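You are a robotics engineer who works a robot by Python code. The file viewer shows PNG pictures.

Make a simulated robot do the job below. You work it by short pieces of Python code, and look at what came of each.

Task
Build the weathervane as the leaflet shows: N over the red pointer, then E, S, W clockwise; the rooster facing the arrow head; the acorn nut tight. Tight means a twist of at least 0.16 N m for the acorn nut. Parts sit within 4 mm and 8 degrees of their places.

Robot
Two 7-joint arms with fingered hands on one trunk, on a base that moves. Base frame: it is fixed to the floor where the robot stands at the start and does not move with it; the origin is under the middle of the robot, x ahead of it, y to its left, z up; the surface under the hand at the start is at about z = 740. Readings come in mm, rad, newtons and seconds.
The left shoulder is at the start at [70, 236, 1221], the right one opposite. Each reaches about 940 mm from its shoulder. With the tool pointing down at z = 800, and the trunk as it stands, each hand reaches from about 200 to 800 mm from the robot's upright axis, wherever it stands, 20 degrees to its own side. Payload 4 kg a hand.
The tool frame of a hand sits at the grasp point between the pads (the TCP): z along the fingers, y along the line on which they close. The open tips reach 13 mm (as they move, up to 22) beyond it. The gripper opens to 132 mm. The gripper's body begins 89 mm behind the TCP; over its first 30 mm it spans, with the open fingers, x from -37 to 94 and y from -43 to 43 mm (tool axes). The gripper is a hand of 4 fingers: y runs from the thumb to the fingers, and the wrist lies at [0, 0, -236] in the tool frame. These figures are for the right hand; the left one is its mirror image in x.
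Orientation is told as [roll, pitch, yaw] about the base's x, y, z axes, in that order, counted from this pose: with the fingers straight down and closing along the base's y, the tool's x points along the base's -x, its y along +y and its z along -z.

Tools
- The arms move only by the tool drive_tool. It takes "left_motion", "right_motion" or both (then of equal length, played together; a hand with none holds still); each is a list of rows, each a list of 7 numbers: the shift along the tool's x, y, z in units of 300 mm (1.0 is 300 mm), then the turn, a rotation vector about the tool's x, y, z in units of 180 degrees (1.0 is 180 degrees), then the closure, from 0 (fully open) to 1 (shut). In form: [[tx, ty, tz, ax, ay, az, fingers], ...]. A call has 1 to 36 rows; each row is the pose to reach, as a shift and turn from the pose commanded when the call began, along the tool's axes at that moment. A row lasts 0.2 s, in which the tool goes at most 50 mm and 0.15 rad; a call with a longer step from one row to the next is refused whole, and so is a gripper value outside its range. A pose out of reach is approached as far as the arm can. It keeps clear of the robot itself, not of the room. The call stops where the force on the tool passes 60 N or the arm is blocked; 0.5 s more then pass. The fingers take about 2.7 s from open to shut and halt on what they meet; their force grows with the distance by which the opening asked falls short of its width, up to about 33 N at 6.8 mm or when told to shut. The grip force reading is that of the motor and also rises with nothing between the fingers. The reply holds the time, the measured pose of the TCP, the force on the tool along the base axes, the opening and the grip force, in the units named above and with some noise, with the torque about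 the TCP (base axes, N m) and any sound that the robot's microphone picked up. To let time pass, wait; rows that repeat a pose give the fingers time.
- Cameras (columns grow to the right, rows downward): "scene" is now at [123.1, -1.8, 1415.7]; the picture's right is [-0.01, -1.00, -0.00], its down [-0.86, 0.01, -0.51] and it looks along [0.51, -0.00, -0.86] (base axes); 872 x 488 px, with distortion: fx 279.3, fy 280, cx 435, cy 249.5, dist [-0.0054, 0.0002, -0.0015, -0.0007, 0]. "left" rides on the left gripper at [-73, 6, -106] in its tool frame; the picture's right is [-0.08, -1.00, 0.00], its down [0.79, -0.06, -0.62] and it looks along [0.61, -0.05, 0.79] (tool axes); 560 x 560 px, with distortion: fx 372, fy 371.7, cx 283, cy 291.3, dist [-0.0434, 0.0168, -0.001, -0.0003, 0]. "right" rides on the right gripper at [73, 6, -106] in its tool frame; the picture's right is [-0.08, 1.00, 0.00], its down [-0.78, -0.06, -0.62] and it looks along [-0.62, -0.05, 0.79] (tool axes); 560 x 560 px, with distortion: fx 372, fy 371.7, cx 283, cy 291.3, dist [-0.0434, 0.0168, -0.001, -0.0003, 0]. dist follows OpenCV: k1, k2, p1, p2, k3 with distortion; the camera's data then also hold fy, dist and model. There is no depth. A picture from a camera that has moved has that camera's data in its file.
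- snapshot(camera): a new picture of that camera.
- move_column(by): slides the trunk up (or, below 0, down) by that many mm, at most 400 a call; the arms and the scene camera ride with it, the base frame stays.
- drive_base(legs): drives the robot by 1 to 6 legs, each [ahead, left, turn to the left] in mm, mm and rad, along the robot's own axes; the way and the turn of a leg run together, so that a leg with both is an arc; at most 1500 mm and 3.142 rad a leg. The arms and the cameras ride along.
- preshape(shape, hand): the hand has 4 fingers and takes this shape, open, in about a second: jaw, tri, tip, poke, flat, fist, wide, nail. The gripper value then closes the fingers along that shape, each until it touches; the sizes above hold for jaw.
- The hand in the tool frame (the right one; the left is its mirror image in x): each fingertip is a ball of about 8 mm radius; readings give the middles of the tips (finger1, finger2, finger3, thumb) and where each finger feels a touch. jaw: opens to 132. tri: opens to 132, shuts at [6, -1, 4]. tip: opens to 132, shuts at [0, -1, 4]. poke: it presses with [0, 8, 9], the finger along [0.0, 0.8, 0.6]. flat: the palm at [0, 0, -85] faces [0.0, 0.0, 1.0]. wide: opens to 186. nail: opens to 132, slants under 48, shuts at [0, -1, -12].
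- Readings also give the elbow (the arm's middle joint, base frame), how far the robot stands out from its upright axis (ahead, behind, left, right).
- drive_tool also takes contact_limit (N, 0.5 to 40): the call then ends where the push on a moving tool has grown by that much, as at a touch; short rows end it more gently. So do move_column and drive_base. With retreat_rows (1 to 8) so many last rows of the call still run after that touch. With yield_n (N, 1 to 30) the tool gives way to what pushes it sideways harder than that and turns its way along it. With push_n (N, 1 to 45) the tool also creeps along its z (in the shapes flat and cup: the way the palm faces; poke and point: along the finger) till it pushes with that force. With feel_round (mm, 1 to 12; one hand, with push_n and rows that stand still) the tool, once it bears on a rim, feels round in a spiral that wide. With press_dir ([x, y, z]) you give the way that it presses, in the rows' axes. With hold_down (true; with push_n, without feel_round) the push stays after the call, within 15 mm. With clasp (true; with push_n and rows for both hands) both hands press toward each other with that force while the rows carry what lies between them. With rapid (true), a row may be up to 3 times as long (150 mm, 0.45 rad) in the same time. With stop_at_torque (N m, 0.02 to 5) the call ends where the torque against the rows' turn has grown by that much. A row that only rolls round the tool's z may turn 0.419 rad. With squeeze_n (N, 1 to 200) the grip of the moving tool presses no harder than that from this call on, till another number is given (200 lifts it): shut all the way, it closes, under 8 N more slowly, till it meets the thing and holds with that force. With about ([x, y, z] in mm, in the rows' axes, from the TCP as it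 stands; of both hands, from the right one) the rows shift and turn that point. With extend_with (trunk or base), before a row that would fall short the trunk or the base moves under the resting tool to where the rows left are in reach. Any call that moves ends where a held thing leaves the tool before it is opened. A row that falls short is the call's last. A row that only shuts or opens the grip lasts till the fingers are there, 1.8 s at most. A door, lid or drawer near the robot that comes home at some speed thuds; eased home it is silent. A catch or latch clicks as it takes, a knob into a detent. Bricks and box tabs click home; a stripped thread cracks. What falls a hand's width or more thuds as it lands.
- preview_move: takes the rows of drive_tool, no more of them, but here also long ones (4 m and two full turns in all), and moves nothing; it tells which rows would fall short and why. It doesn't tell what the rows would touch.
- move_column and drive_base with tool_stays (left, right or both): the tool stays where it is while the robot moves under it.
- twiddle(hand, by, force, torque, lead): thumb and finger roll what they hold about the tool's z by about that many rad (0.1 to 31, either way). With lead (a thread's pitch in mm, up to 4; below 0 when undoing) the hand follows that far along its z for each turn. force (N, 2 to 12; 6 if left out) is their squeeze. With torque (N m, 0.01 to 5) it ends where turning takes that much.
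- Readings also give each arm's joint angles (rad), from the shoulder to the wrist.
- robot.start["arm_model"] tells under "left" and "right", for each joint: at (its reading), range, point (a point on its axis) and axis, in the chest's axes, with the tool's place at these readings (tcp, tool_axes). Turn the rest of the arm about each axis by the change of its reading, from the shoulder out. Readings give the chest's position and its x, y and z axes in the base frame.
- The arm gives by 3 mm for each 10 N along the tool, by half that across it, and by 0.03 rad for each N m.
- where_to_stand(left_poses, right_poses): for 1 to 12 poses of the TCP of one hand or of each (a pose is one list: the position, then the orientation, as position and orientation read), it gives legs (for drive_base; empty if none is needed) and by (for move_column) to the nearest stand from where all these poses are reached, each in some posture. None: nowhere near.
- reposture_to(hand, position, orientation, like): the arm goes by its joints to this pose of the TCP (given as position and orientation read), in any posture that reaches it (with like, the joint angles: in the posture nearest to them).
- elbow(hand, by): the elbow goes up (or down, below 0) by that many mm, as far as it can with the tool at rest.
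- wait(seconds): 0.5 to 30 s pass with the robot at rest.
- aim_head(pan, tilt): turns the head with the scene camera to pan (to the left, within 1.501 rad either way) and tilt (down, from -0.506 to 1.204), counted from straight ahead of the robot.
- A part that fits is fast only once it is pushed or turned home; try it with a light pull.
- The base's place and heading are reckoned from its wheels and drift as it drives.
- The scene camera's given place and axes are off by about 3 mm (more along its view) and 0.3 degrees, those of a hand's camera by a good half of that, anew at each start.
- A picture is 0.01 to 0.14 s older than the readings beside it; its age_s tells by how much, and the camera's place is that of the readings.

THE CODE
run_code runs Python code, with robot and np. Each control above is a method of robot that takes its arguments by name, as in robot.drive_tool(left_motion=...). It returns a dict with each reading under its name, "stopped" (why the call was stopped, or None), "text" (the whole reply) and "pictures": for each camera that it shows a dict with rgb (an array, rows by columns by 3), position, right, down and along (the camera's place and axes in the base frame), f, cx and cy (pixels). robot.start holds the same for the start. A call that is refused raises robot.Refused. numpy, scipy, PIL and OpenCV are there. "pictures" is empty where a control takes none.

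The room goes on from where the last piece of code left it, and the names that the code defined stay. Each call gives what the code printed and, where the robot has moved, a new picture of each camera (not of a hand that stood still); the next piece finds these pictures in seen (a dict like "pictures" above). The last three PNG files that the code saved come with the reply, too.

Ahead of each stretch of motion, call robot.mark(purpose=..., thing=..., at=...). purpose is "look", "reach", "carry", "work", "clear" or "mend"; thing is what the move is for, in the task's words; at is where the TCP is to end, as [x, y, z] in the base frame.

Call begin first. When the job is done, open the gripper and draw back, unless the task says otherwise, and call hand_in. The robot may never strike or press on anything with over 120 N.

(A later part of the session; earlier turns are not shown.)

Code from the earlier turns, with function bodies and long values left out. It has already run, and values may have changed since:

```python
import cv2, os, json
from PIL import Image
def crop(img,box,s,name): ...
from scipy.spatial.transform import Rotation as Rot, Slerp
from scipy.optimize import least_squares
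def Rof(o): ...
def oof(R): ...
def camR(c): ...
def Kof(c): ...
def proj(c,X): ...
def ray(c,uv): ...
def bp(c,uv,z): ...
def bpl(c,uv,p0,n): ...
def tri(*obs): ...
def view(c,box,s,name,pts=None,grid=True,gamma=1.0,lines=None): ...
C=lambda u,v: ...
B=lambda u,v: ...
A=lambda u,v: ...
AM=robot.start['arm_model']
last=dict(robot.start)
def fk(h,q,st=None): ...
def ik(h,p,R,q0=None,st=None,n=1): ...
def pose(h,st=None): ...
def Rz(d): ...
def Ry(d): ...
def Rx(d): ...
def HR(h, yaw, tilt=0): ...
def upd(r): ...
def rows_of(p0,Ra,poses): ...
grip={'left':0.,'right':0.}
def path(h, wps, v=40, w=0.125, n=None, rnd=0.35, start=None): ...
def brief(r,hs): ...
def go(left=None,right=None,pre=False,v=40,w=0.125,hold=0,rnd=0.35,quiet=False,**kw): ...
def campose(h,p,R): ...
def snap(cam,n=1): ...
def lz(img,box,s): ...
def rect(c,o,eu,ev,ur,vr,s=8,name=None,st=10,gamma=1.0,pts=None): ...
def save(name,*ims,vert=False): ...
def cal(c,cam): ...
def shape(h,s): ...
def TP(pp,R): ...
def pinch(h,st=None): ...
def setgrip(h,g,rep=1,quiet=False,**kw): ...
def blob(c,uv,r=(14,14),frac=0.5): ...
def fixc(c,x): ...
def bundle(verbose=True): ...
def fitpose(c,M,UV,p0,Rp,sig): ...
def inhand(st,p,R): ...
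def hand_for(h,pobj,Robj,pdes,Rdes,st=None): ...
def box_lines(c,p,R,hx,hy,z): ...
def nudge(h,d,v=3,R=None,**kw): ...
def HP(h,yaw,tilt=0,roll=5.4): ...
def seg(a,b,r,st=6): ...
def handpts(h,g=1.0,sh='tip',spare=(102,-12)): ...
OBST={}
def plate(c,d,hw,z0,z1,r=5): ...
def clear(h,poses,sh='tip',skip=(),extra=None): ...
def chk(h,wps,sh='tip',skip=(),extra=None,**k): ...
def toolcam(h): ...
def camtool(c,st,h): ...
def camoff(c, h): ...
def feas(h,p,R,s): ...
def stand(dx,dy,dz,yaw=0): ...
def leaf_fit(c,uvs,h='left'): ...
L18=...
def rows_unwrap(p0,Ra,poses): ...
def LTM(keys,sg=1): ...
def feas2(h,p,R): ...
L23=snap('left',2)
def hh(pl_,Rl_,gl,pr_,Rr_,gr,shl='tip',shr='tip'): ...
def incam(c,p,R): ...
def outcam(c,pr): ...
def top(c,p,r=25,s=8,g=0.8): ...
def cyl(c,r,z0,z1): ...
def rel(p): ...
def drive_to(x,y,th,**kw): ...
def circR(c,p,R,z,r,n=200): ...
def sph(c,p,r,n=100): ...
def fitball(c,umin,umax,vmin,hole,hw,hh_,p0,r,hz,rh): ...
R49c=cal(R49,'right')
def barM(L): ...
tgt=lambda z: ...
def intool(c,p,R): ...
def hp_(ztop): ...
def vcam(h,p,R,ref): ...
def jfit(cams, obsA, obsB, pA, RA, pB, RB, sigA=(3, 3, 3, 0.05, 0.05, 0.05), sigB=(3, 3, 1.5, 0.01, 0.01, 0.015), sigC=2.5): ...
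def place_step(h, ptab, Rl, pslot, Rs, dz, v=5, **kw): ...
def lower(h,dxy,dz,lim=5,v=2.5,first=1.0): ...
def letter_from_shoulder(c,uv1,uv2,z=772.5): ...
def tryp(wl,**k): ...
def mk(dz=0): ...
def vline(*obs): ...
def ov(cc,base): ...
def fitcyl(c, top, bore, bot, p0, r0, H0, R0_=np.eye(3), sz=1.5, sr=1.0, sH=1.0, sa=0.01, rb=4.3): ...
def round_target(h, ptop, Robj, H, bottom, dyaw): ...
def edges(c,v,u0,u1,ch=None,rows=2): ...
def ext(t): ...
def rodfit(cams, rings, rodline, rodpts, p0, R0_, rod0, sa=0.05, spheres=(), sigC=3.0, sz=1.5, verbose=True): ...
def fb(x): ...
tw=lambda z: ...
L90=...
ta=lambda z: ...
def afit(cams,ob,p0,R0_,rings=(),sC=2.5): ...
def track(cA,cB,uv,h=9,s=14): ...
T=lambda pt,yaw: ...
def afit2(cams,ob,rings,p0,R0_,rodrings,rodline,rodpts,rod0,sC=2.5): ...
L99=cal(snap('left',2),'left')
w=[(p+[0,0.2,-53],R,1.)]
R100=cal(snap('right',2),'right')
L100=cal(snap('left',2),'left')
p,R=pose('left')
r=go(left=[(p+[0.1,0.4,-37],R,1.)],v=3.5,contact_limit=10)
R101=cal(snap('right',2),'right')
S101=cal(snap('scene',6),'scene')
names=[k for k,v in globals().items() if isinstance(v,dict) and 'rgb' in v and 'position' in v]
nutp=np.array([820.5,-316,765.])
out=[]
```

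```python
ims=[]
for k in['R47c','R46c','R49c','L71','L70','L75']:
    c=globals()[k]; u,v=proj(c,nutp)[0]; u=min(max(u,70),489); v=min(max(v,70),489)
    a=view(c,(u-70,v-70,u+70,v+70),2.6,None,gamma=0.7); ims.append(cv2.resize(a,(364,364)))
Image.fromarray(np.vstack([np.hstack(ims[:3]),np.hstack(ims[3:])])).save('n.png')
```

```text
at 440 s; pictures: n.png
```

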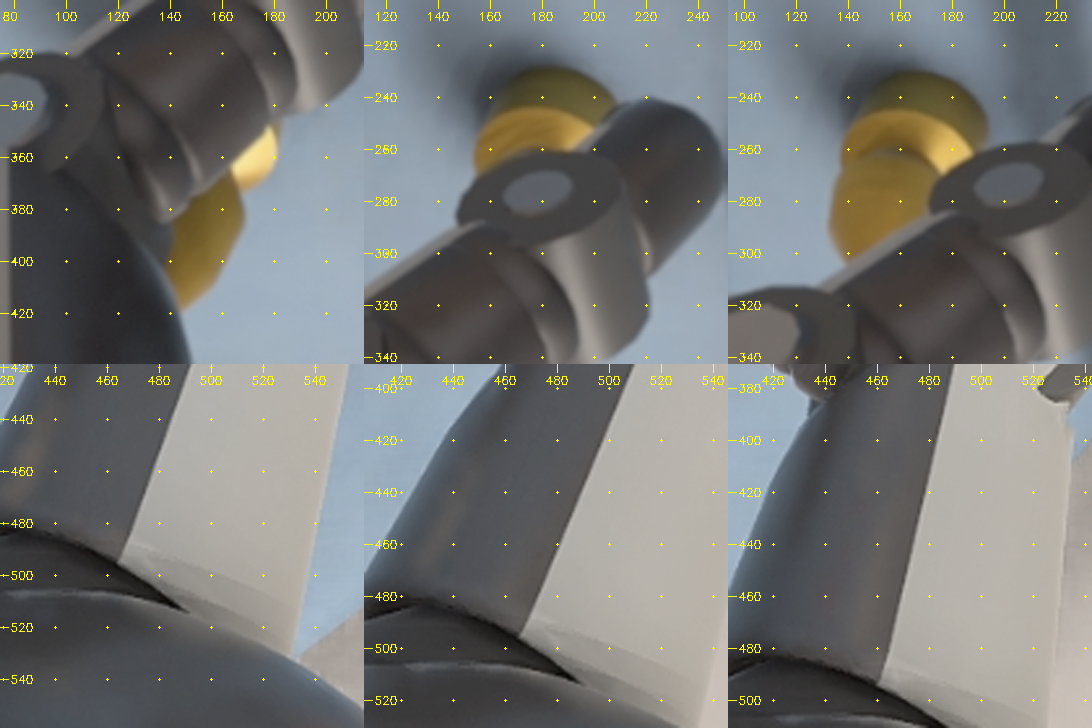

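```python
B=stand(-5,-132,0,-3.4)
print(last['right_joint angles'],np.array(AM['right']['range']).T)
for yaw in(0,30,60,90,120,150,180):
    print(yaw,'pick',feas('right',[820.5,-316,754],HP('right',yaw),last),feas('right',[815,-318,830],HP('right',yaw),last),'rod@B',feas('right',[408,-211,1050],HP('right',yaw),B),feas('right',[408,-211,1090],HP('right',yaw),B),
      'B2',feas('right',[408,-211,1050],HP('right',yaw),stand(-5,-60,0,0)),'B3',feas('right',[408,-211,1050],HP('right',yaw),stand(-30,-84,0,0)),'B4',feas('right',[408,-211,1050],HP('right',yaw),stand(40,-20,0,0)))
print(last['right_fingertips'])
```

```text
[2.449, 0.831, -2.553, 1.684, -1.436, 1.133, -1.714] [[-1.15 -0.4  -2.57  0.03 -1.47 -2.01 -3.  ]
 [ 2.97  2.57  2.57  2.51  1.47  2.01  3.  ]]
0 pick 0.34(j5) 0.32(j5) rod@B 0.39(j5) 0.37(j5) B2 0.28(j4) B3 0.33(j5) B4 0.11(j4)
30 pick 0.33(j3) 0.29(j5) rod@B 0.39(j5) 0.37(j5) B2 0.30(j5) B3 0.33(j5) B4 0.15(j4)
60 pick 0.10(j3) 0.27(j5) rod@B 0.38(j5) 0.37(j5) B2 0.30(j5) B3 0.32(j5) B4 0.18(j4)
90 pick 0.00(j3) 0.26(j3) rod@B 0.38(j5) 0.36(j5) B2 0.30(j5) B3 0.32(j5) B4 0.20(j4)
120 pick 0.00(j3) 0.24(j5) rod@B 0.37(j5) 0.35(j5) B2 0.30(j5) B3 0.31(j5) B4 0.19(j4)
150 pick 0.17(j3) 0.25(j5) rod@B 0.37(j5) 0.35(j5) B2 0.29(j5) B3 0.31(j5) B4 0.17(j4)
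180 pick 0.33(j6) 0.30(j5) rod@B 0.36(j5) 0.35(j5) B2 0.29(j5) B3 0.31(j5) B4 0.14(j4)
[[22.9, 101.8, -12.1], [0.0, 39.6, 5.5], [-23.4, 102.8, -12.0], [0.2, -42.4, 3.8]]
at 440 s; pictures: none, as the robot has not moved
```

```python
def bestviews(P,n=6,m=25):
    out=[]
    for k,c in list(globals().items()):
        if isinstance(c,dict) and 'rgb' in c and 'position' in c and k[0] in 'LRS' and len(k)>1:
            z=(P-c['position'])@c['along']
            if z<=0: continue
            uv=proj(c,P)[0]; H,W=c['rgb'].shape[:2]
            if m<uv[0]<W-m and m<uv[1]<H-m: out.append((round(float(c['f']/z),2),k,np.round(uv).tolist()))
    return sorted(out,key=lambda t:-t[0])[:n]
for nm,P in(('head',[481,363,815]),('rooster',[481,243,810]),('tail',[481,120,815])): print(nm,bestviews(np.array(P,float),14))
```

```text
head [(3.42, 'L22', [524.0, 282.0]), (3.05, 'L19', [503.0, 305.0]), (2.75, 'L94', [519.0, 356.0]), (2.65, 'L23', [483.0, 214.0]), (2.62, 'L21', [479.0, 187.0]), (2.54, 'L23c', [472.0, 215.0]), (2.51, 'L21c', [468.0, 189.0]), (2.5, 'L90', [501.0, 314.0]), (2.39, 'L18', [467.0, 227.0]), (2.3, 'L18c', [457.0, 227.0]), (0.77, 'R40c', [465.0, 375.0]), (0.75, 'R42c', [462.0, 343.0]), (0.74, 'R33', [533.0, 332.0]), (0.74, 'R33c', [534.0, 332.0])]
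rooster [(2.87, 'L9', [520.0, 117.0]), (2.74, 'L9c', [506.0, 122.0]), (2.41, 'L14', [453.0, 361.0]), (2.03, 'L31', [360.0, 94.0]), (1.99, 'L13', [425.0, 277.0]), (1.97, 'L31c', [355.0, 99.0]), (1.96, 'L22', [405.0, 456.0]), (1.93, 'L13c', [418.0, 276.0]), (1.77, 'L20', [439.0, 186.0]), (1.73, 'L19', [398.0, 429.0]), (1.72, 'L20c', [433.0, 187.0]), (1.68, 'L23', [396.0, 389.0]), (1.68, 'L62', [516.0, 433.0]), (1.68, 'L63', [519.0, 432.0])]
tail [(2.89, 'L3b', [496.0, 297.0]), (2.88, 'L3', [495.0, 297.0]), (2.75, 'L3c', [482.0, 294.0]), (2.13, 'L2', [438.0, 165.0]), (2.06, 'L2c', [431.0, 167.0]), (2.04, 'L10', [422.0, 410.0]), (1.79, 'L30', [480.0, 190.0]), (1.78, 'L40', [487.0, 198.0]), (1.74, 'L30c', [472.0, 191.0]), (1.71, 'L9', [412.0, 331.0]), (1.66, 'L9c', [406.0, 328.0]), (1.56, 'L48', [490.0, 491.0]), (1.55, 'L49', [489.0, 484.0]), (1.53, 'L14', [379.0, 465.0])]
at 440 s; pictures: none, as the robot has not moved
```

```python
def sheet(items,name,hw=110,size=400,cols=3,gamma=0.7):
    ims=[]
    for k,P in items:
        c=globals()[k]; H,W=c['rgb'].shape[:2]; u,v=proj(c,np.array(P,float))[0]; u=min(max(u,hw),W-hw-1); v=min(max(v,hw),H-hw-1)
        a=view(c,(u-hw,v-hw,u+hw,v+hw),size/(2*hw),None,gamma=gamma); a=cv2.resize(a,(size,size)); cv2.putText(a,k,(size-70,size-10),0,0.6,(255,0,255),2); ims.append(a)
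    while len(ims)%cols: ims.append(np.zeros_like(ims[0]))
    Image.fromarray(np.vstack([np.hstack(ims[i:i+cols]) for i in range(0,len(ims),cols)])).save(name)
hp=[481,363,820];rp=[481,243,815];tp=[481,120,820]
sheet([(k,hp) for k in['L23','L21','L18','L90','L19','L94']],'h.png')
sheet([(k,rp) for k in['L31','L13','L20','L9','L14','L95']],'ro.png')
sheet([(k,tp) for k in['L2','L3','L30','L40','L9','L10']],'t.png')
```

```text
at 440 s; pictures: h.png, ro.png, t.png
```

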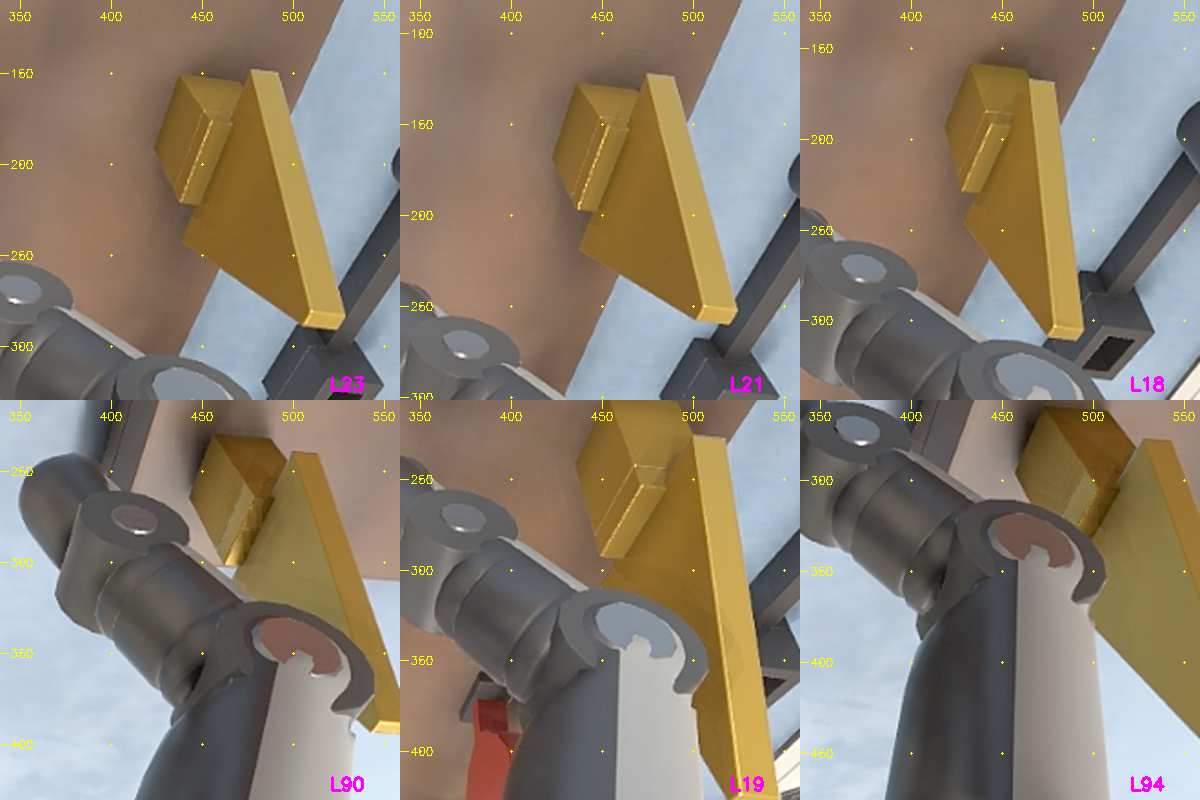

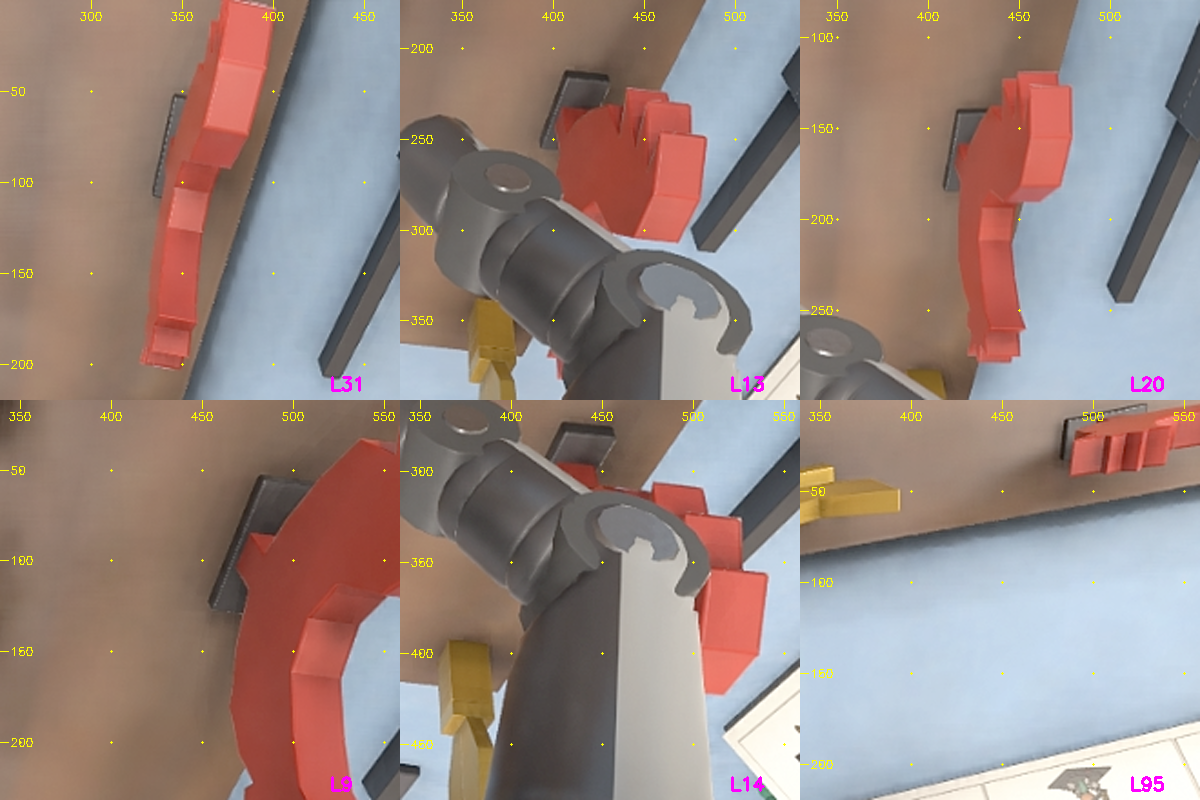

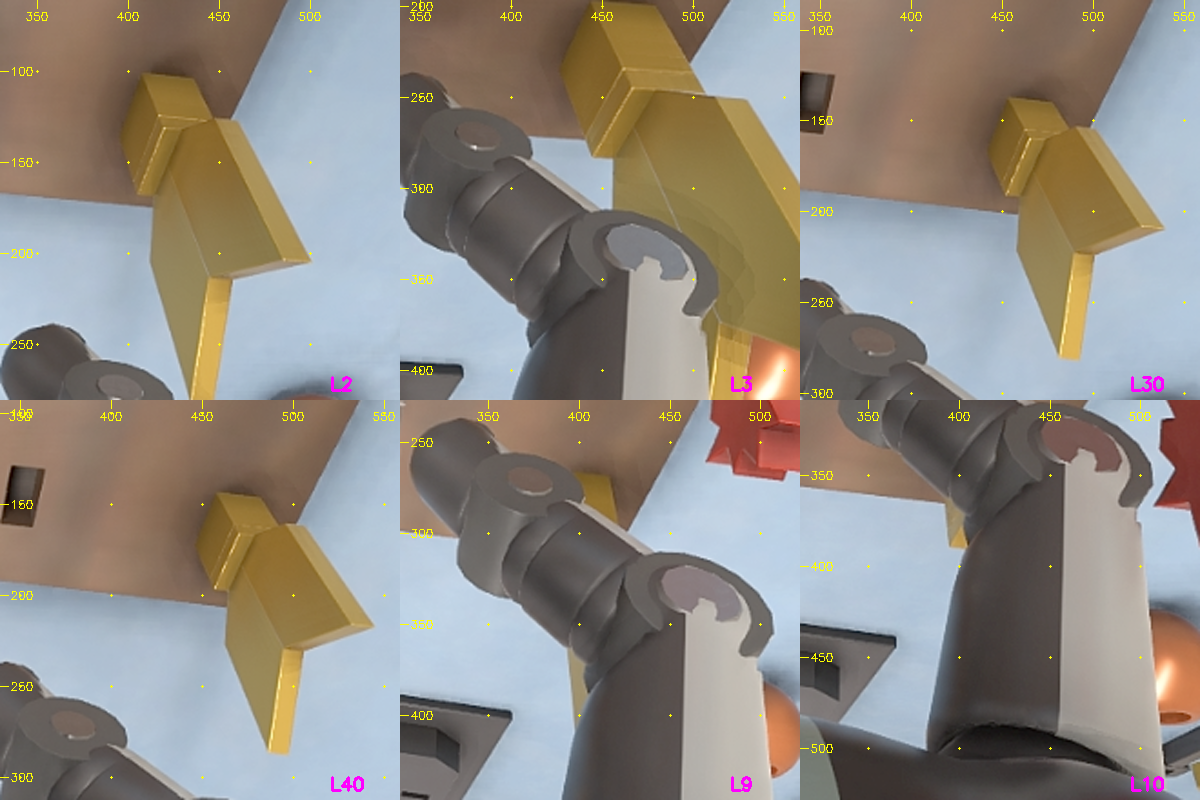

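```python
for th in(55,65,75): print('pick A',th,feas('left',[481,363,822],HP('left',90,th),last),feas('left',[481,400,880],HP('left',90,th),last))
for th in(70,80,90,100): print('pick B',th,feas('left',[481,363,822],HP('left',270,-th),last),feas('left',[481,400,880],HP('left',270,-th),last))
hub=np.array([408,-212,1005.])
def dirv(y): return np.array([np.cos(np.radians(y)),np.sin(np.radians(y)),0])
for st in[(-5,-300,0,0),(-5,-360,0,0),(-5,-420,0,0),(-5,-300,0,-12),(-5,-360,0,10)]:
    s=stand(*st); o=[]
    for ya in(106,):
        ph_=hub-dirv(ya)*225
        o+=['A65',feas('left',ph_,HP('left',ya,-25),s),'A75',feas('left',ph_,HP('left',ya,-15),s),'B80',feas('left',ph_,HP('left',ya+180,10),s),'B95',feas('left',ph_,HP('left',ya+180,-5),s)]
    o+=['| nut',feas('right',[408,-212,1050],HP('right',140,0,0),s),'roo',feas('left',[481,243,815],HP('left',90,0),s),feas('left',[481,243,815],HP('left',90,-20),s),feas('left',[410,-125,1075],HP('left',88,0),s),feas('left',[410,-125,1075],HP('left',88,-20),s),
        'tail',feas('left',[481,120,830],HP('left',90,-20),s),feas('left',hub+dirv(88)*240,HP('left',88,70),s)]
    print(st,*o)
```

```text
pick A 55 0.27(j5) 0.05(j5)
pick A 65 0.25(j3) X12
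pick A 75 0.33(j3) 0.19(j6)
pick B 70 0.58(j5) 0.11(j3)
pick B 80 0.41(j6) 0.33(j6)
pick B 90 0.21(j6) 0.15(j6)
pick B 100 0.02(j6) 0.00(j6)
(-5, -300, 0, 0) A65 X46 A75 X17 B80 0.00(j2) B95 0.24(j2) | nut 0.35(j2) roo 0.20(j5) 0.15(j5) 0.26(j5) 0.25(j5) tail 0.16(j5) 0.31(j5)
(-5, -360, 0, 0) A65 X21 A75 0.05(j2) B80 0.13(j2) B95 0.37(j7) | nut 0.19(j2) roo 0.19(j5) 0.16(j5) 0.19(j5) 0.21(j5) tail 0.14(j5) 0.00(j3)
(-5, -420, 0, 0) A65 0.00(j2) A75 0.22(j2) B80 0.27(j7) B95 0.32(j7) | nut 0.00(j2) roo 0.19(j5) 0.18(j5) 0.12(j5) 0.12(j3) tail 0.13(j5) X29
(-5, -300, 0, -12) A65 X10 A75 0.17(j2) B80 0.22(j2) B95 0.46(j5) | nut 0.13(j2) roo 0.10(j5) 0.05(j5) 0.14(j5) 0.18(j5) tail 0.06(j5) 0.67(j6)
(-5, -360, 0, 10) A65 X52 A75 X23 B80 X4 B95 0.20(j2) | nut 0.38(j2) roo 0.22(j5) 0.19(j5) 0.28(j5) 0.26(j5) tail 0.18(j5) 0.18(j3)
at 440 s; pictures: none, as the robot has not moved
```

```python
OBST['arrow']=np.array([[*(np.array([407.5,-212.3,1004.5])+dirv(106)*x),8] for x in np.arange(-165,190,10)]+[[*(np.array([407.5,-212.3,1013])+dirv(106)*87),22],[407.5,-212.3,1022,14]])
for k in('spacerP','sballP','washerP'): OBST.pop(k,None)
p,R=pose('left')
wl1=[(p+[0,3,62],R,0.55),(np.array([450,-110,1085.]),HP('left',125,-10,2.6),0.55),(np.array([520,90,1030.]),HP('left',185,-20,2.6),0.55)]
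wl2=[(np.array([505,300,935.]),HP('left',250,-55,2.6),0.55),(np.array([482,395,845.]),HP('left',269,-86,2.6),0.55)]
wr=[(np.array([730,-335,950.]),HP('right',135,15,0),0.55),(np.array([818,-317,818.]),HP('right',140,0,0),0.55)]
g0=grip['left']; grip['left']=0.55
chk('left',wl1+wl2,'jaw',skip=('leafL','leafN','leafF','leafR')); chk('right',wr,'tip',skip=('leafL','leafN','leafF','leafR'))
r=go(left=wl1,right=wr,pre=True,v=36,w=0.12)
grip['left']=g0
```

```text
clear {'rod': (11, 10), 'head': (19, 87), 'arrow': (15, 1)}
clear {'nut': (24, 39)}
16 rows: every row is in reach
left fingertips at the last pose, as now bent (base frame): [[499.0, 82.0, 1032.0], [522.0, 73.0, 1026.0], [542.0, 84.0, 1017.0], [519.0, 107.0, 1025.0]]
right fingertips at the last pose, as now bent (base frame): [[770.0, -410.0, 830.0], [792.0, -347.0, 813.0], [735.0, -380.0, 830.0], [845.0, -284.0, 814.0]]
at 440 s; pictures: scene
```

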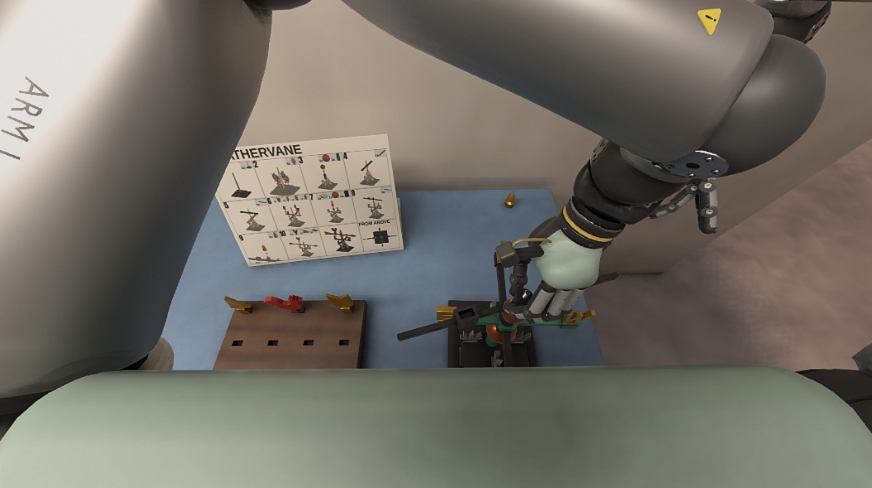

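```python
robot.mark(purpose='clear',thing='arrow shaft',at=[408,-211,1080])
setgrip('left',0.55,quiet=True)
print(last['left_width'])
robot.mark(purpose='reach',thing='acorn nut',at=[820,-316,755])
r=go(left=wl1,right=wr,v=36,w=0.12)
R102=cal(snap('right',3),'right'); S102=cal(snap('scene',3),'scene')
u,v=proj(R102,nutp)[0]; view(R102,(u-70,v-70,u+70,v+70),7,'r.png',gamma=0.7)
view(S102,(380,240,660,365),4,'s.png',gamma=0.6)
```

```text
60.0
left p [ 520.3   90.1 1028.2] o [   2.92  -20.17 -175.33] F [0.2, -0.6, 1.1] T [0.0, 0.01, -0.01] w 59.9 g 0.1 q [ 2.24  0.68 -2.09  2.1  -1.25  0.76  1.45]
right p [ 817.3 -315.9  818.1] o [  0.11   0.17 139.97] F [-0.2, -1.0, 0.2] T [0.03, -0.01, 0.02] w 59.9 g 0.0 q [ 1.66  0.29 -2.21  0.94 -1.09  0.41 -1.72]
  | left joints allow a turn about the tool's z of: [4.538, -1.571]
  | right joints allow a turn about the tool's z of: [5.061, -1.396]
at 446 s; pictures: scene, right, left, r.png, s.png
```

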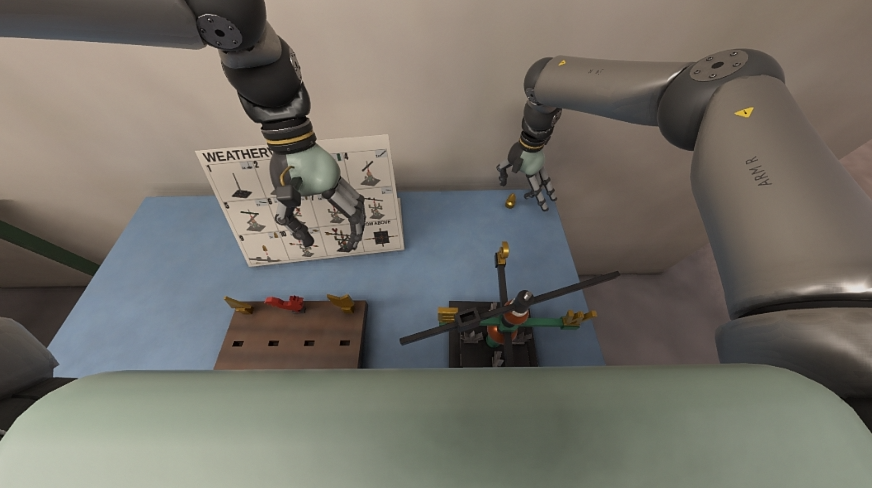

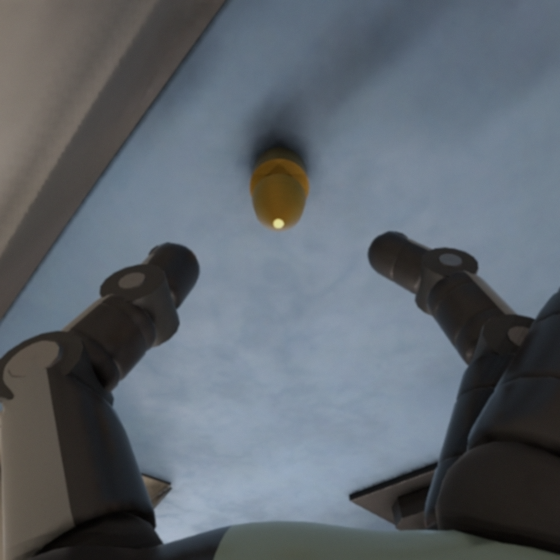

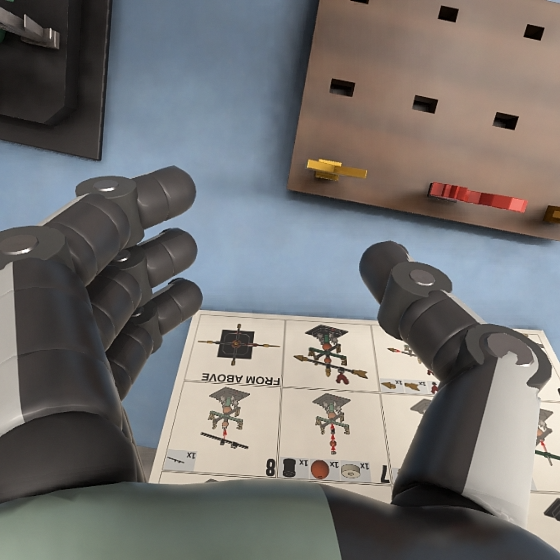

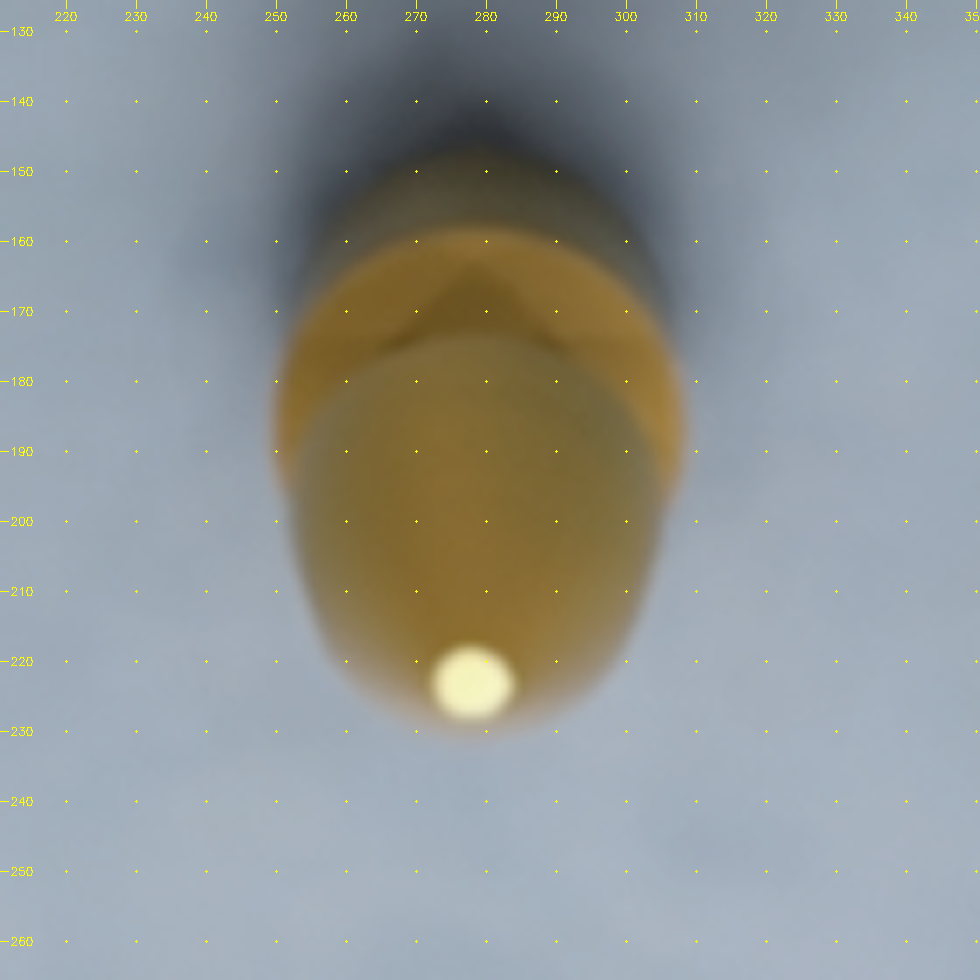

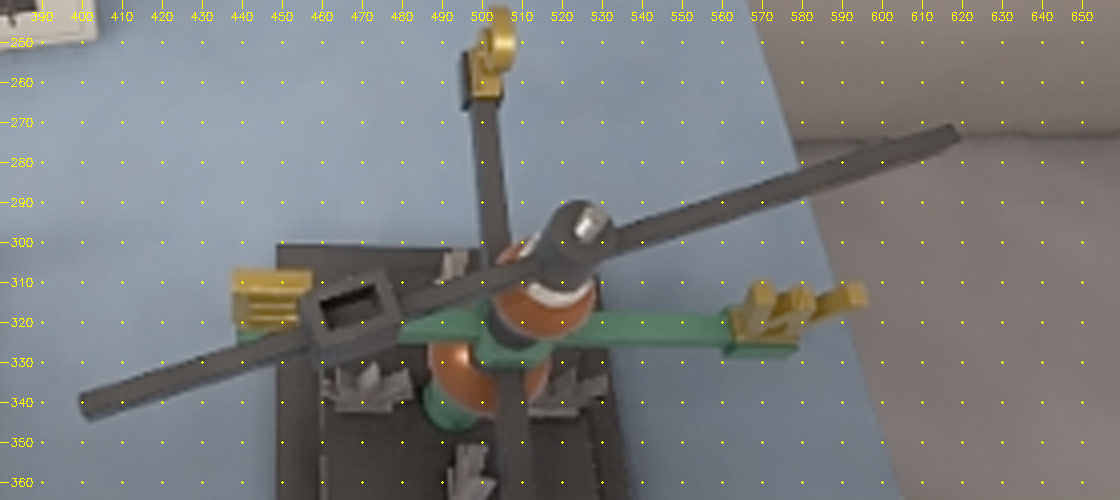

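```python
def f(x):
    P=np.array([x[0],x[1],740.]); b=ext(circR(R102,P,np.eye(3),0,x[2])); t=ext(circR(R102,P,np.eye(3),x[3],x[2])); tip=proj(R102,P+[0,0,x[4]])[0]
    return [b['v0']-146.5,t['u0']-249.4,t['u1']-308.9,t['v0']-158,(t['vc']-185.5)/2,*(tip-[278,223]),(x[4]-51.6)/3]
s=least_squares(f,[820,-316,13,14,51]); print(s.x,np.round(s.fun,1)); NUT=s.x.copy()
c=R49c
view(c,(120,215,210,315),9,'n.png',gamma=0.7,lines=[circR(c,np.array([*NUT[:2],740.]),np.eye(3),z,NUT[2]) for z in(0,NUT[3])])
print(proj(S102,np.array([*NUT[:2],740+NUT[4]])))
L102=cal(snap('left',3),'left'); view(L102,(150,300,460,500),3.5,'l.png',gamma=1,grid=False)
```

```text
[ 821.95 -315.49   14.02   16.58   52.24] [ 0.1 -0.  -0.1 -0.2  0.3  0.1 -0.1  0.2]
[[513.09 193.1 ]]
at 446 s; pictures: n.png, l.png
```

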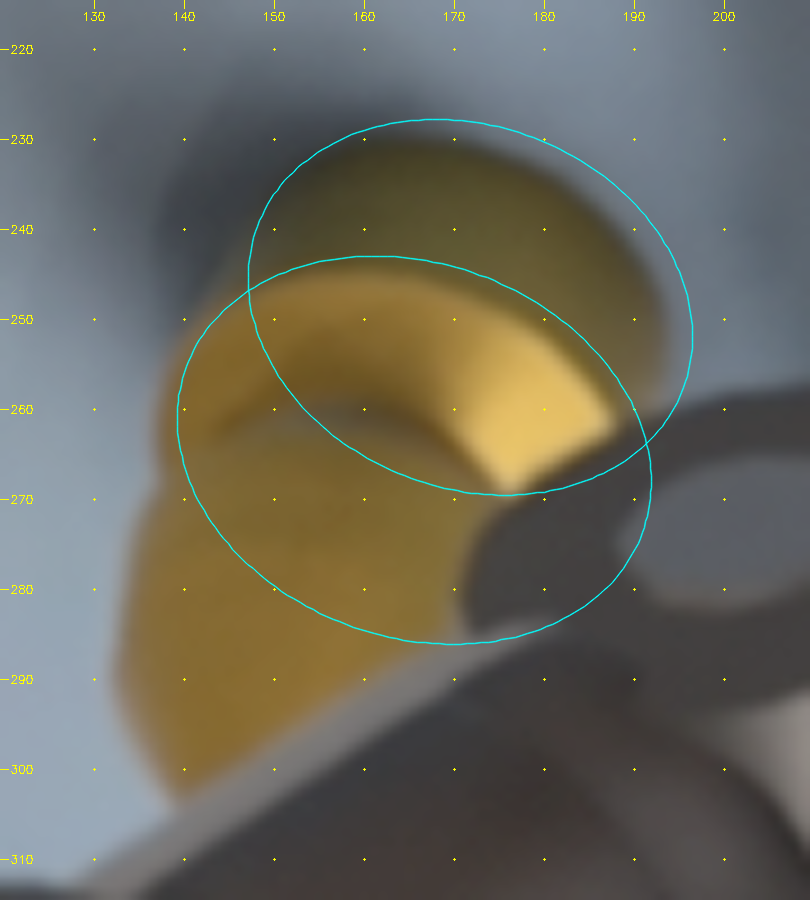

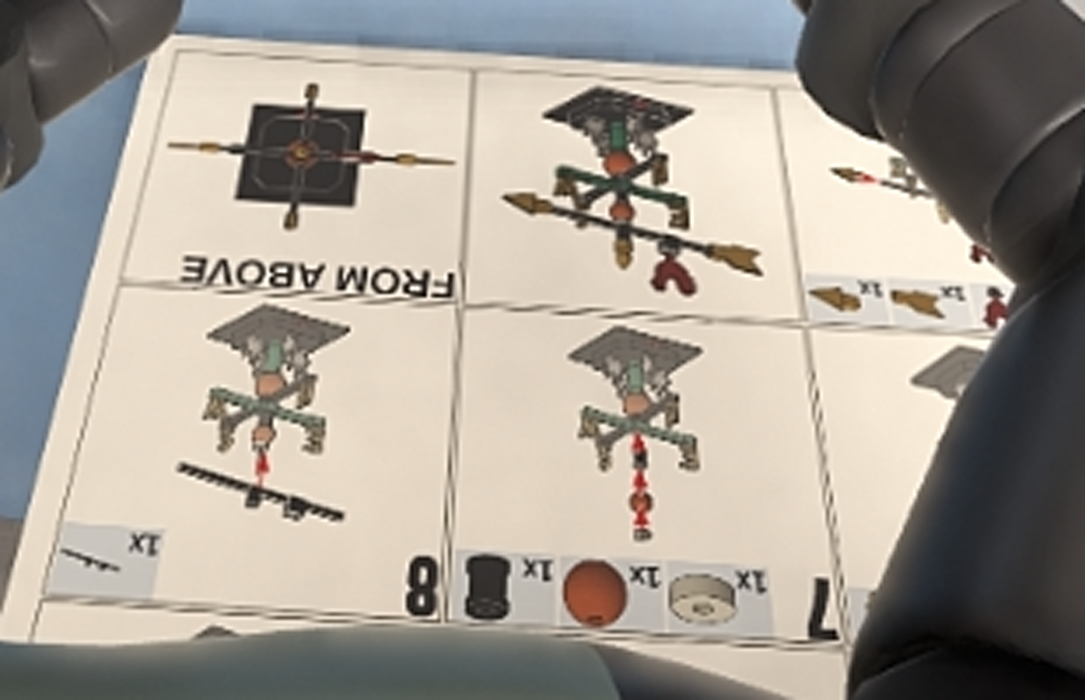

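```python
Rn=HP('right',140,0,0); pn=np.array([*NUT[:2],762.])-Rn@np.array([0,-0.8,0])
wr=[(pn,Rn,0.62)]
r=go(left=wl2,right=wr,pre=True,v=30,w=0.12)
if 'every row' in r['text']:
    r=go(left=wl2,right=wr,v=30,w=0.12)
    R103=cal(snap('right',3),'right'); L103=cal(snap('left',3),'left')
    view(R103,(180,170,380,400),4.5,'r.png',gamma=0.7); view(L103,(180,150,380,400),4.2,'l.png',gamma=0.7)
```

```text
18 rows: left hand would fall short: row 15, 16, 17 (row 15: joint 3 at its end (1 is at the shoulder); short by 10.0 mm and 0.052 rad; another posture of the arm reaches the last pose; with extend_with the robot looks for a place from which the rows are in reach)
left fingertips at the last pose, as now bent (base frame): [[518.0, 390.0, 867.0], [519.0, 391.0, 844.0], [518.0, 393.0, 821.0], [441.0, 391.0, 843.0]]
right fingertips at the last pose, as now bent (base frame): [[773.0, -408.0, 774.0], [797.0, -344.0, 757.0], [738.0, -378.0, 773.0], [846.0, -285.0, 758.0]]
at 446 s; pictures: scene
```

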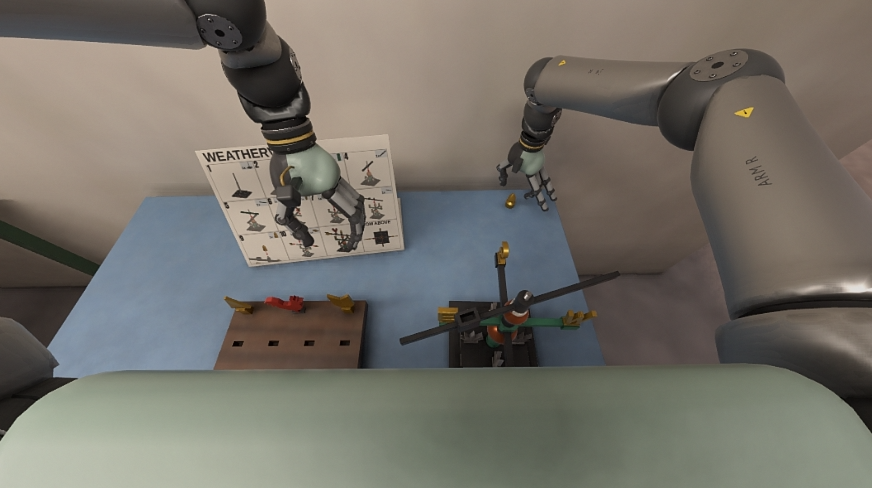

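```python
end=(np.array([482,385,838.]),HP('left',269,-86,2.6),0.55)
cands={
 'a':[(np.array([505,260,930.]),HP('left',235,-70,2.6),0.55),(np.array([485,370,895.]),HP('left',265,-86,2.6),0.55),end],
 'b':[(np.array([520,300,920.]),HP('left',235,-45,2.6),0.55),end],
 'c':[(np.array([520,250,925.]),HP('left',225,-80,2.6),0.55),(np.array([490,375,890.]),HP('left',255,-88,2.6),0.55),end],
 'd':[(np.array([500,330,915.]),HP('left',265,-50,2.6),0.55),end],
 'e':[(np.array([495,340,915.]),HP('left',250,-72,2.6),0.55),end]}
for k,w in cands.items():
    print(k,end=' '); tryp(w,v=30,w=0.12); chk('left',w,'jaw',skip=('leafL','leafN','leafF','leafR'))
for z in(822,838,880):
    for y in(363,385):
        s=feas('left',[482,y,z],HP('left',269,-86,2.6),last); print(y,z,s)
```

```text
a left hand would fall short: row 11, 12, 13, 14, 15, 16, 17, 18, 19 (row 11: joint 3, 5 at its end (1 is at the shoulder); short by 11.0 mm and 0.052 rad; another posture of the arm reaches the last pose; with extend_with the robot looks for a place from which 
clear {'head': (24, 52)}
b left hand would fall short: row 14, 15, 16, 17, 18 (row 14: joint 3, 5 at its end (1 is at the shoulder); short by 11.0 mm and 0.087 rad; another posture of the arm reaches the last pose; with extend_with the robot looks for a place from which the rows are in 
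clear {'head': (10, 37)}
c left hand would fall short: row 9, 10, 11, 12, 13, 14, 15, 16, 17, 18, 19 (row 9: joint 3, 5 at its end (1 is at the shoulder); short by 18.0 mm and 0.122 rad; another posture of the arm reaches the last pose; with extend_with the robot looks for a place from 
clear {'head': (21, 48)}
d every row is in reach
clear {'head': (18, 46)}
e left hand would fall short: row 11, 12, 13, 14, 15, 16, 17 (row 11: joint 3, 5 at its end (1 is at the shoulder); short by 12.0 mm and 0.052 rad; another posture of the arm reaches the last pose; with extend_with the robot looks for a place from which the rows
clear {'head': (21, 43)}
363 822 0.25(j6)
385 822 0.18(j6)
363 838 0.27(j6)
385 838 0.19(j6)
363 880 0.30(j6)
385 880 0.23(j6)
at 446 s; pictures: scene
```

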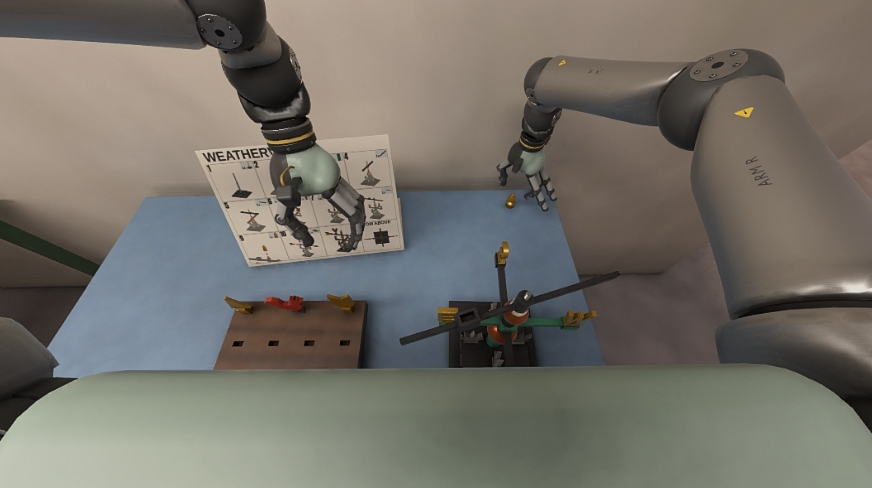

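```python
view(L23,(410,135,545,305),6.5,'a.png',gamma=0.7)
view(L18,(405,145,520,325),6,'b.png',gamma=0.7)
view(L90,(435,220,560,400),6,'c.png',gamma=0.7)
print(L23['position'],L18['position'],L90['position'])
```

```text
[411.1 425.1 947.9] [409.9 454.7 947.1] [568.6 269.3 931.2]
at 446 s; pictures: a.png, b.png, c.png
```

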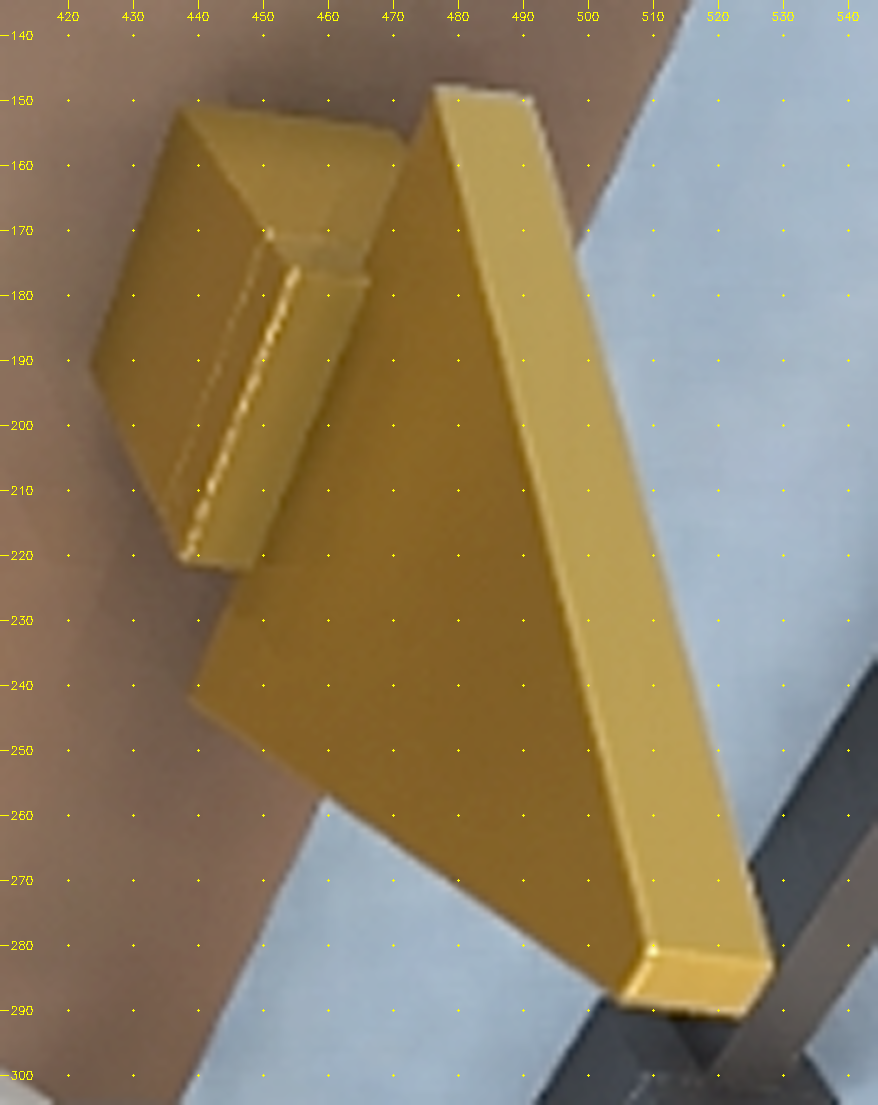

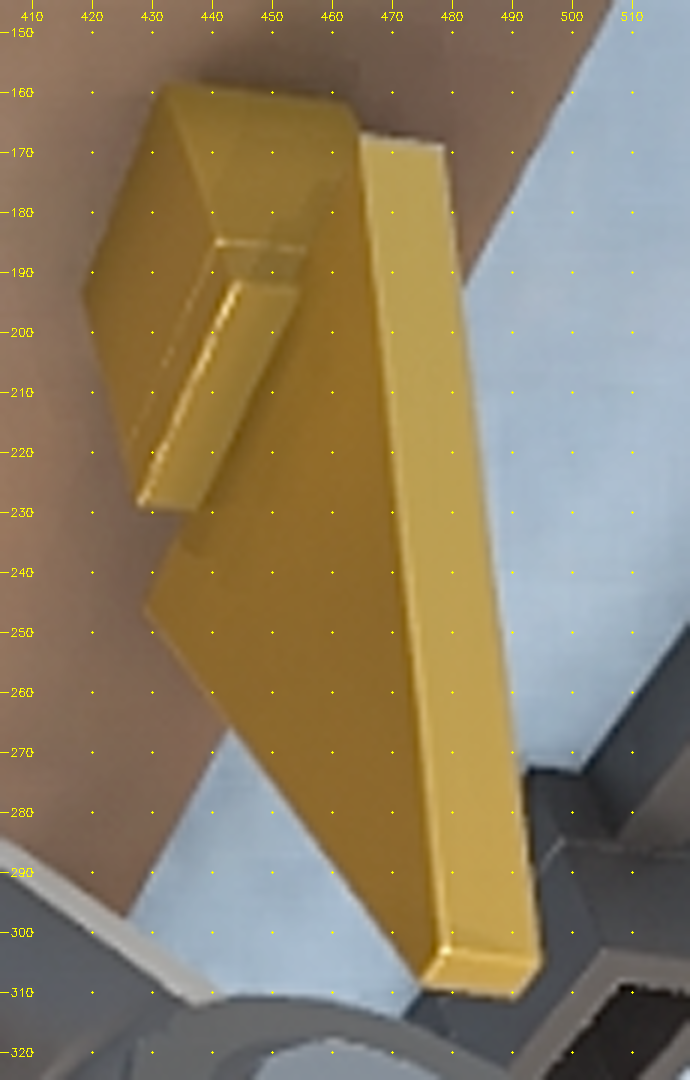

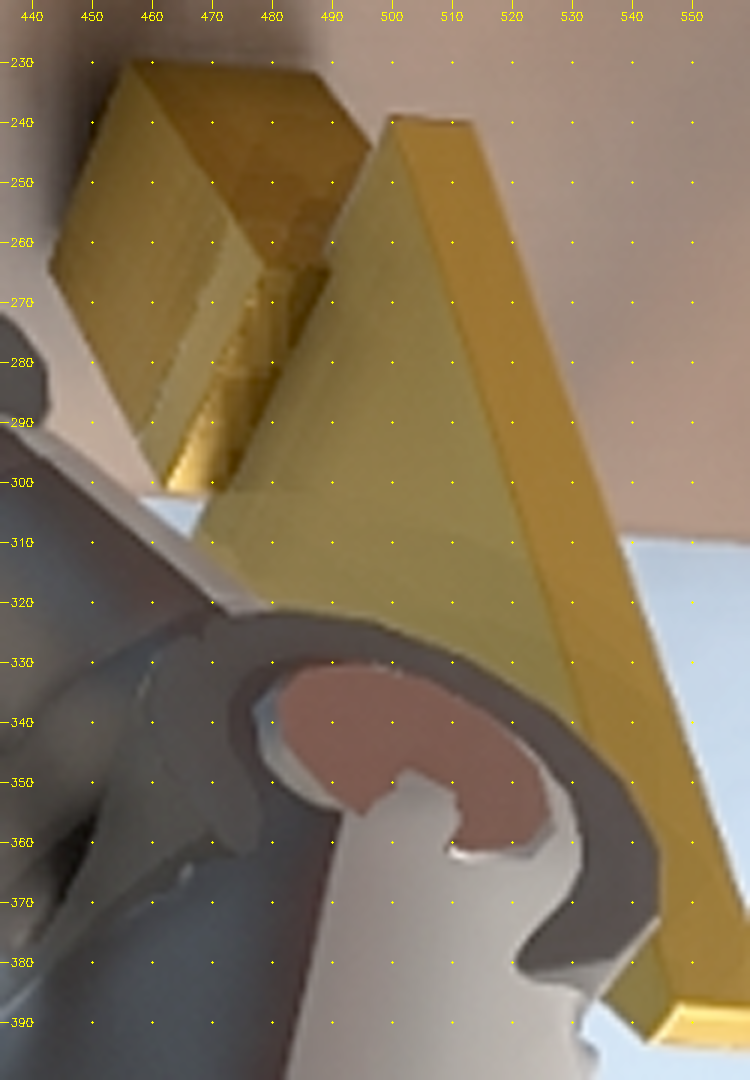

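```python
HO=[(1,'-a,b,0',(437,150.7)),(1,'a,b,0',(470,154.5)),(1,'-a,-b,0',(423.3,191.5)),(1,'-a,b,h',(455.3,175.7)),(1,'-a,-b,h',(437.7,221)),(1,'-a,b,g',(451,170.5)),
(1,'-t,w,h',(476,148)),(1,'t,w,h',(491.3,149.7)),(1,'-t,-w,h',(438.5,241.7)),(1,'-t,e,H',(510,280.5)),(1,'t,e,H',(528.5,283)),(1,'-t,-e,H',(504.5,288.5)),(1,'t,-e,H',(523.7,291)),
(2,'-a,b,0',(432,158)),(2,'a,b,0',(462.7,162)),(2,'-a,-b,0',(418,193.3)),(2,'-a,b,h',(444.5,191.5)),(2,'-a,-b,h',(427.7,228.7)),(2,'-t,w,h',(464.5,166.7)),(2,'t,w,h',(478.7,168.7)),(2,'-t,-w,h',(428.7,245.7)),(2,'-t,e,H',(479,302.7)),(2,'t,e,H',(495,305)),(2,'-t,-e,H',(474.5,309)),
(0,'a,-b,0',(456,229.3)),(0,'-a,-b,0',(487.3,231.7)),(0,'a,b,0',(442.7,264)),(0,'a,-b,h',(478.7,264)),(0,'a,b,h',(462,301.3)),(0,'t,-w,h',(499.5,238.7)),(0,'-t,-w,h',(513.3,240)),(0,'t,w,h',(466.5,309)),(0,'t,-e,H',(548,387)),(0,'t,e,H',(542.5,393))]
def modelfit(cams,obs,par0,p0,R0_,sC=2.,sz=0.7,sa=0.03,verbose=True):
    ks=list(par0); n=len(cams); m=len(ks)
    def un(x): return dict(zip(ks,x[:m])),p0+x[m:m+3],R0_@Rot.from_rotvec(x[m+3:m+6]).as_matrix(),[np.zeros(3)]+[x[m+6+3*i:m+9+3*i] for i in range(n-1)]
    def f(x):
        P,a,Ra,d=un(x); o=[]
        for i,s,uv in obs: o+=list((proj(cams[i],a+d[i]+Ra@np.array(eval(s,{},P),float))[0]-uv)/0.5)
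        return np.r_[o,(x[:m]-[par0[k] for k in ks])/10,x[m:m+3]/[5,5,sz],x[m+3:m+6]/sa,x[m+6:]/sC]
    s=least_squares(f,np.r_[[par0[k] for k in ks],np.zeros(6+3*(n-1))]); P,a,Ra,d=un(s.x)
    res=s.fun[:2*len(obs)].reshape(-1,2)*0.5
    print({k:round(float(v),1) for k,v in P.items()},a,np.degrees(Rot.from_matrix(Ra).as_euler('xyz')),d[1:],'rms',res.std().round(2),'max',np.abs(res).max().round(1),obs[np.abs(res).max(1).argmax()])
    return P,a,Ra
HM,pH,RH=modelfit([L90,L23,L18],HO,dict(a=8,b=11,h=28,g=24,t=3.5,w=25,e=2,H=92),np.array([481,363,772.5]),np.eye(3))
P=HM; Vs=(4*P['a']*P['b']-8.6*14.6)*P['g']; Vc=4*P['a']*P['b']*(P['h']-P['g']); Lp=P['H']-P['h']; Vp=2*P['t']*(P['w']+P['e'])*Lp; zp=P['h']+Lp*(P['w']+2*P['e'])/(3*(P['w']+P['e']))
print('CoM',(Vs*P['g']/2+Vc*(P['g']+P['h'])/2+Vp*zp)/(Vs+Vc+Vp),'V',Vs+Vc+Vp)
```

```text
{'a': 7.3, 'b': 9.9, 'h': 28.1, 'g': 23.7, 't': 2.8, 'w': 20.7, 'e': 1.6, 'H': 84.8} [482.42 358.95 770.43] [-0.67 -0.54  0.34] [array([-4.93,  2.87,  4.13]), array([-4.93,  3.04,  4.7 ])] rms 1.28 max 7.6 (0, 't,w,h', (466.5, 309))
CoM 34.382995624418406 V 12357.640034496493
at 446 s; pictures: none, as the robot has not moved
```

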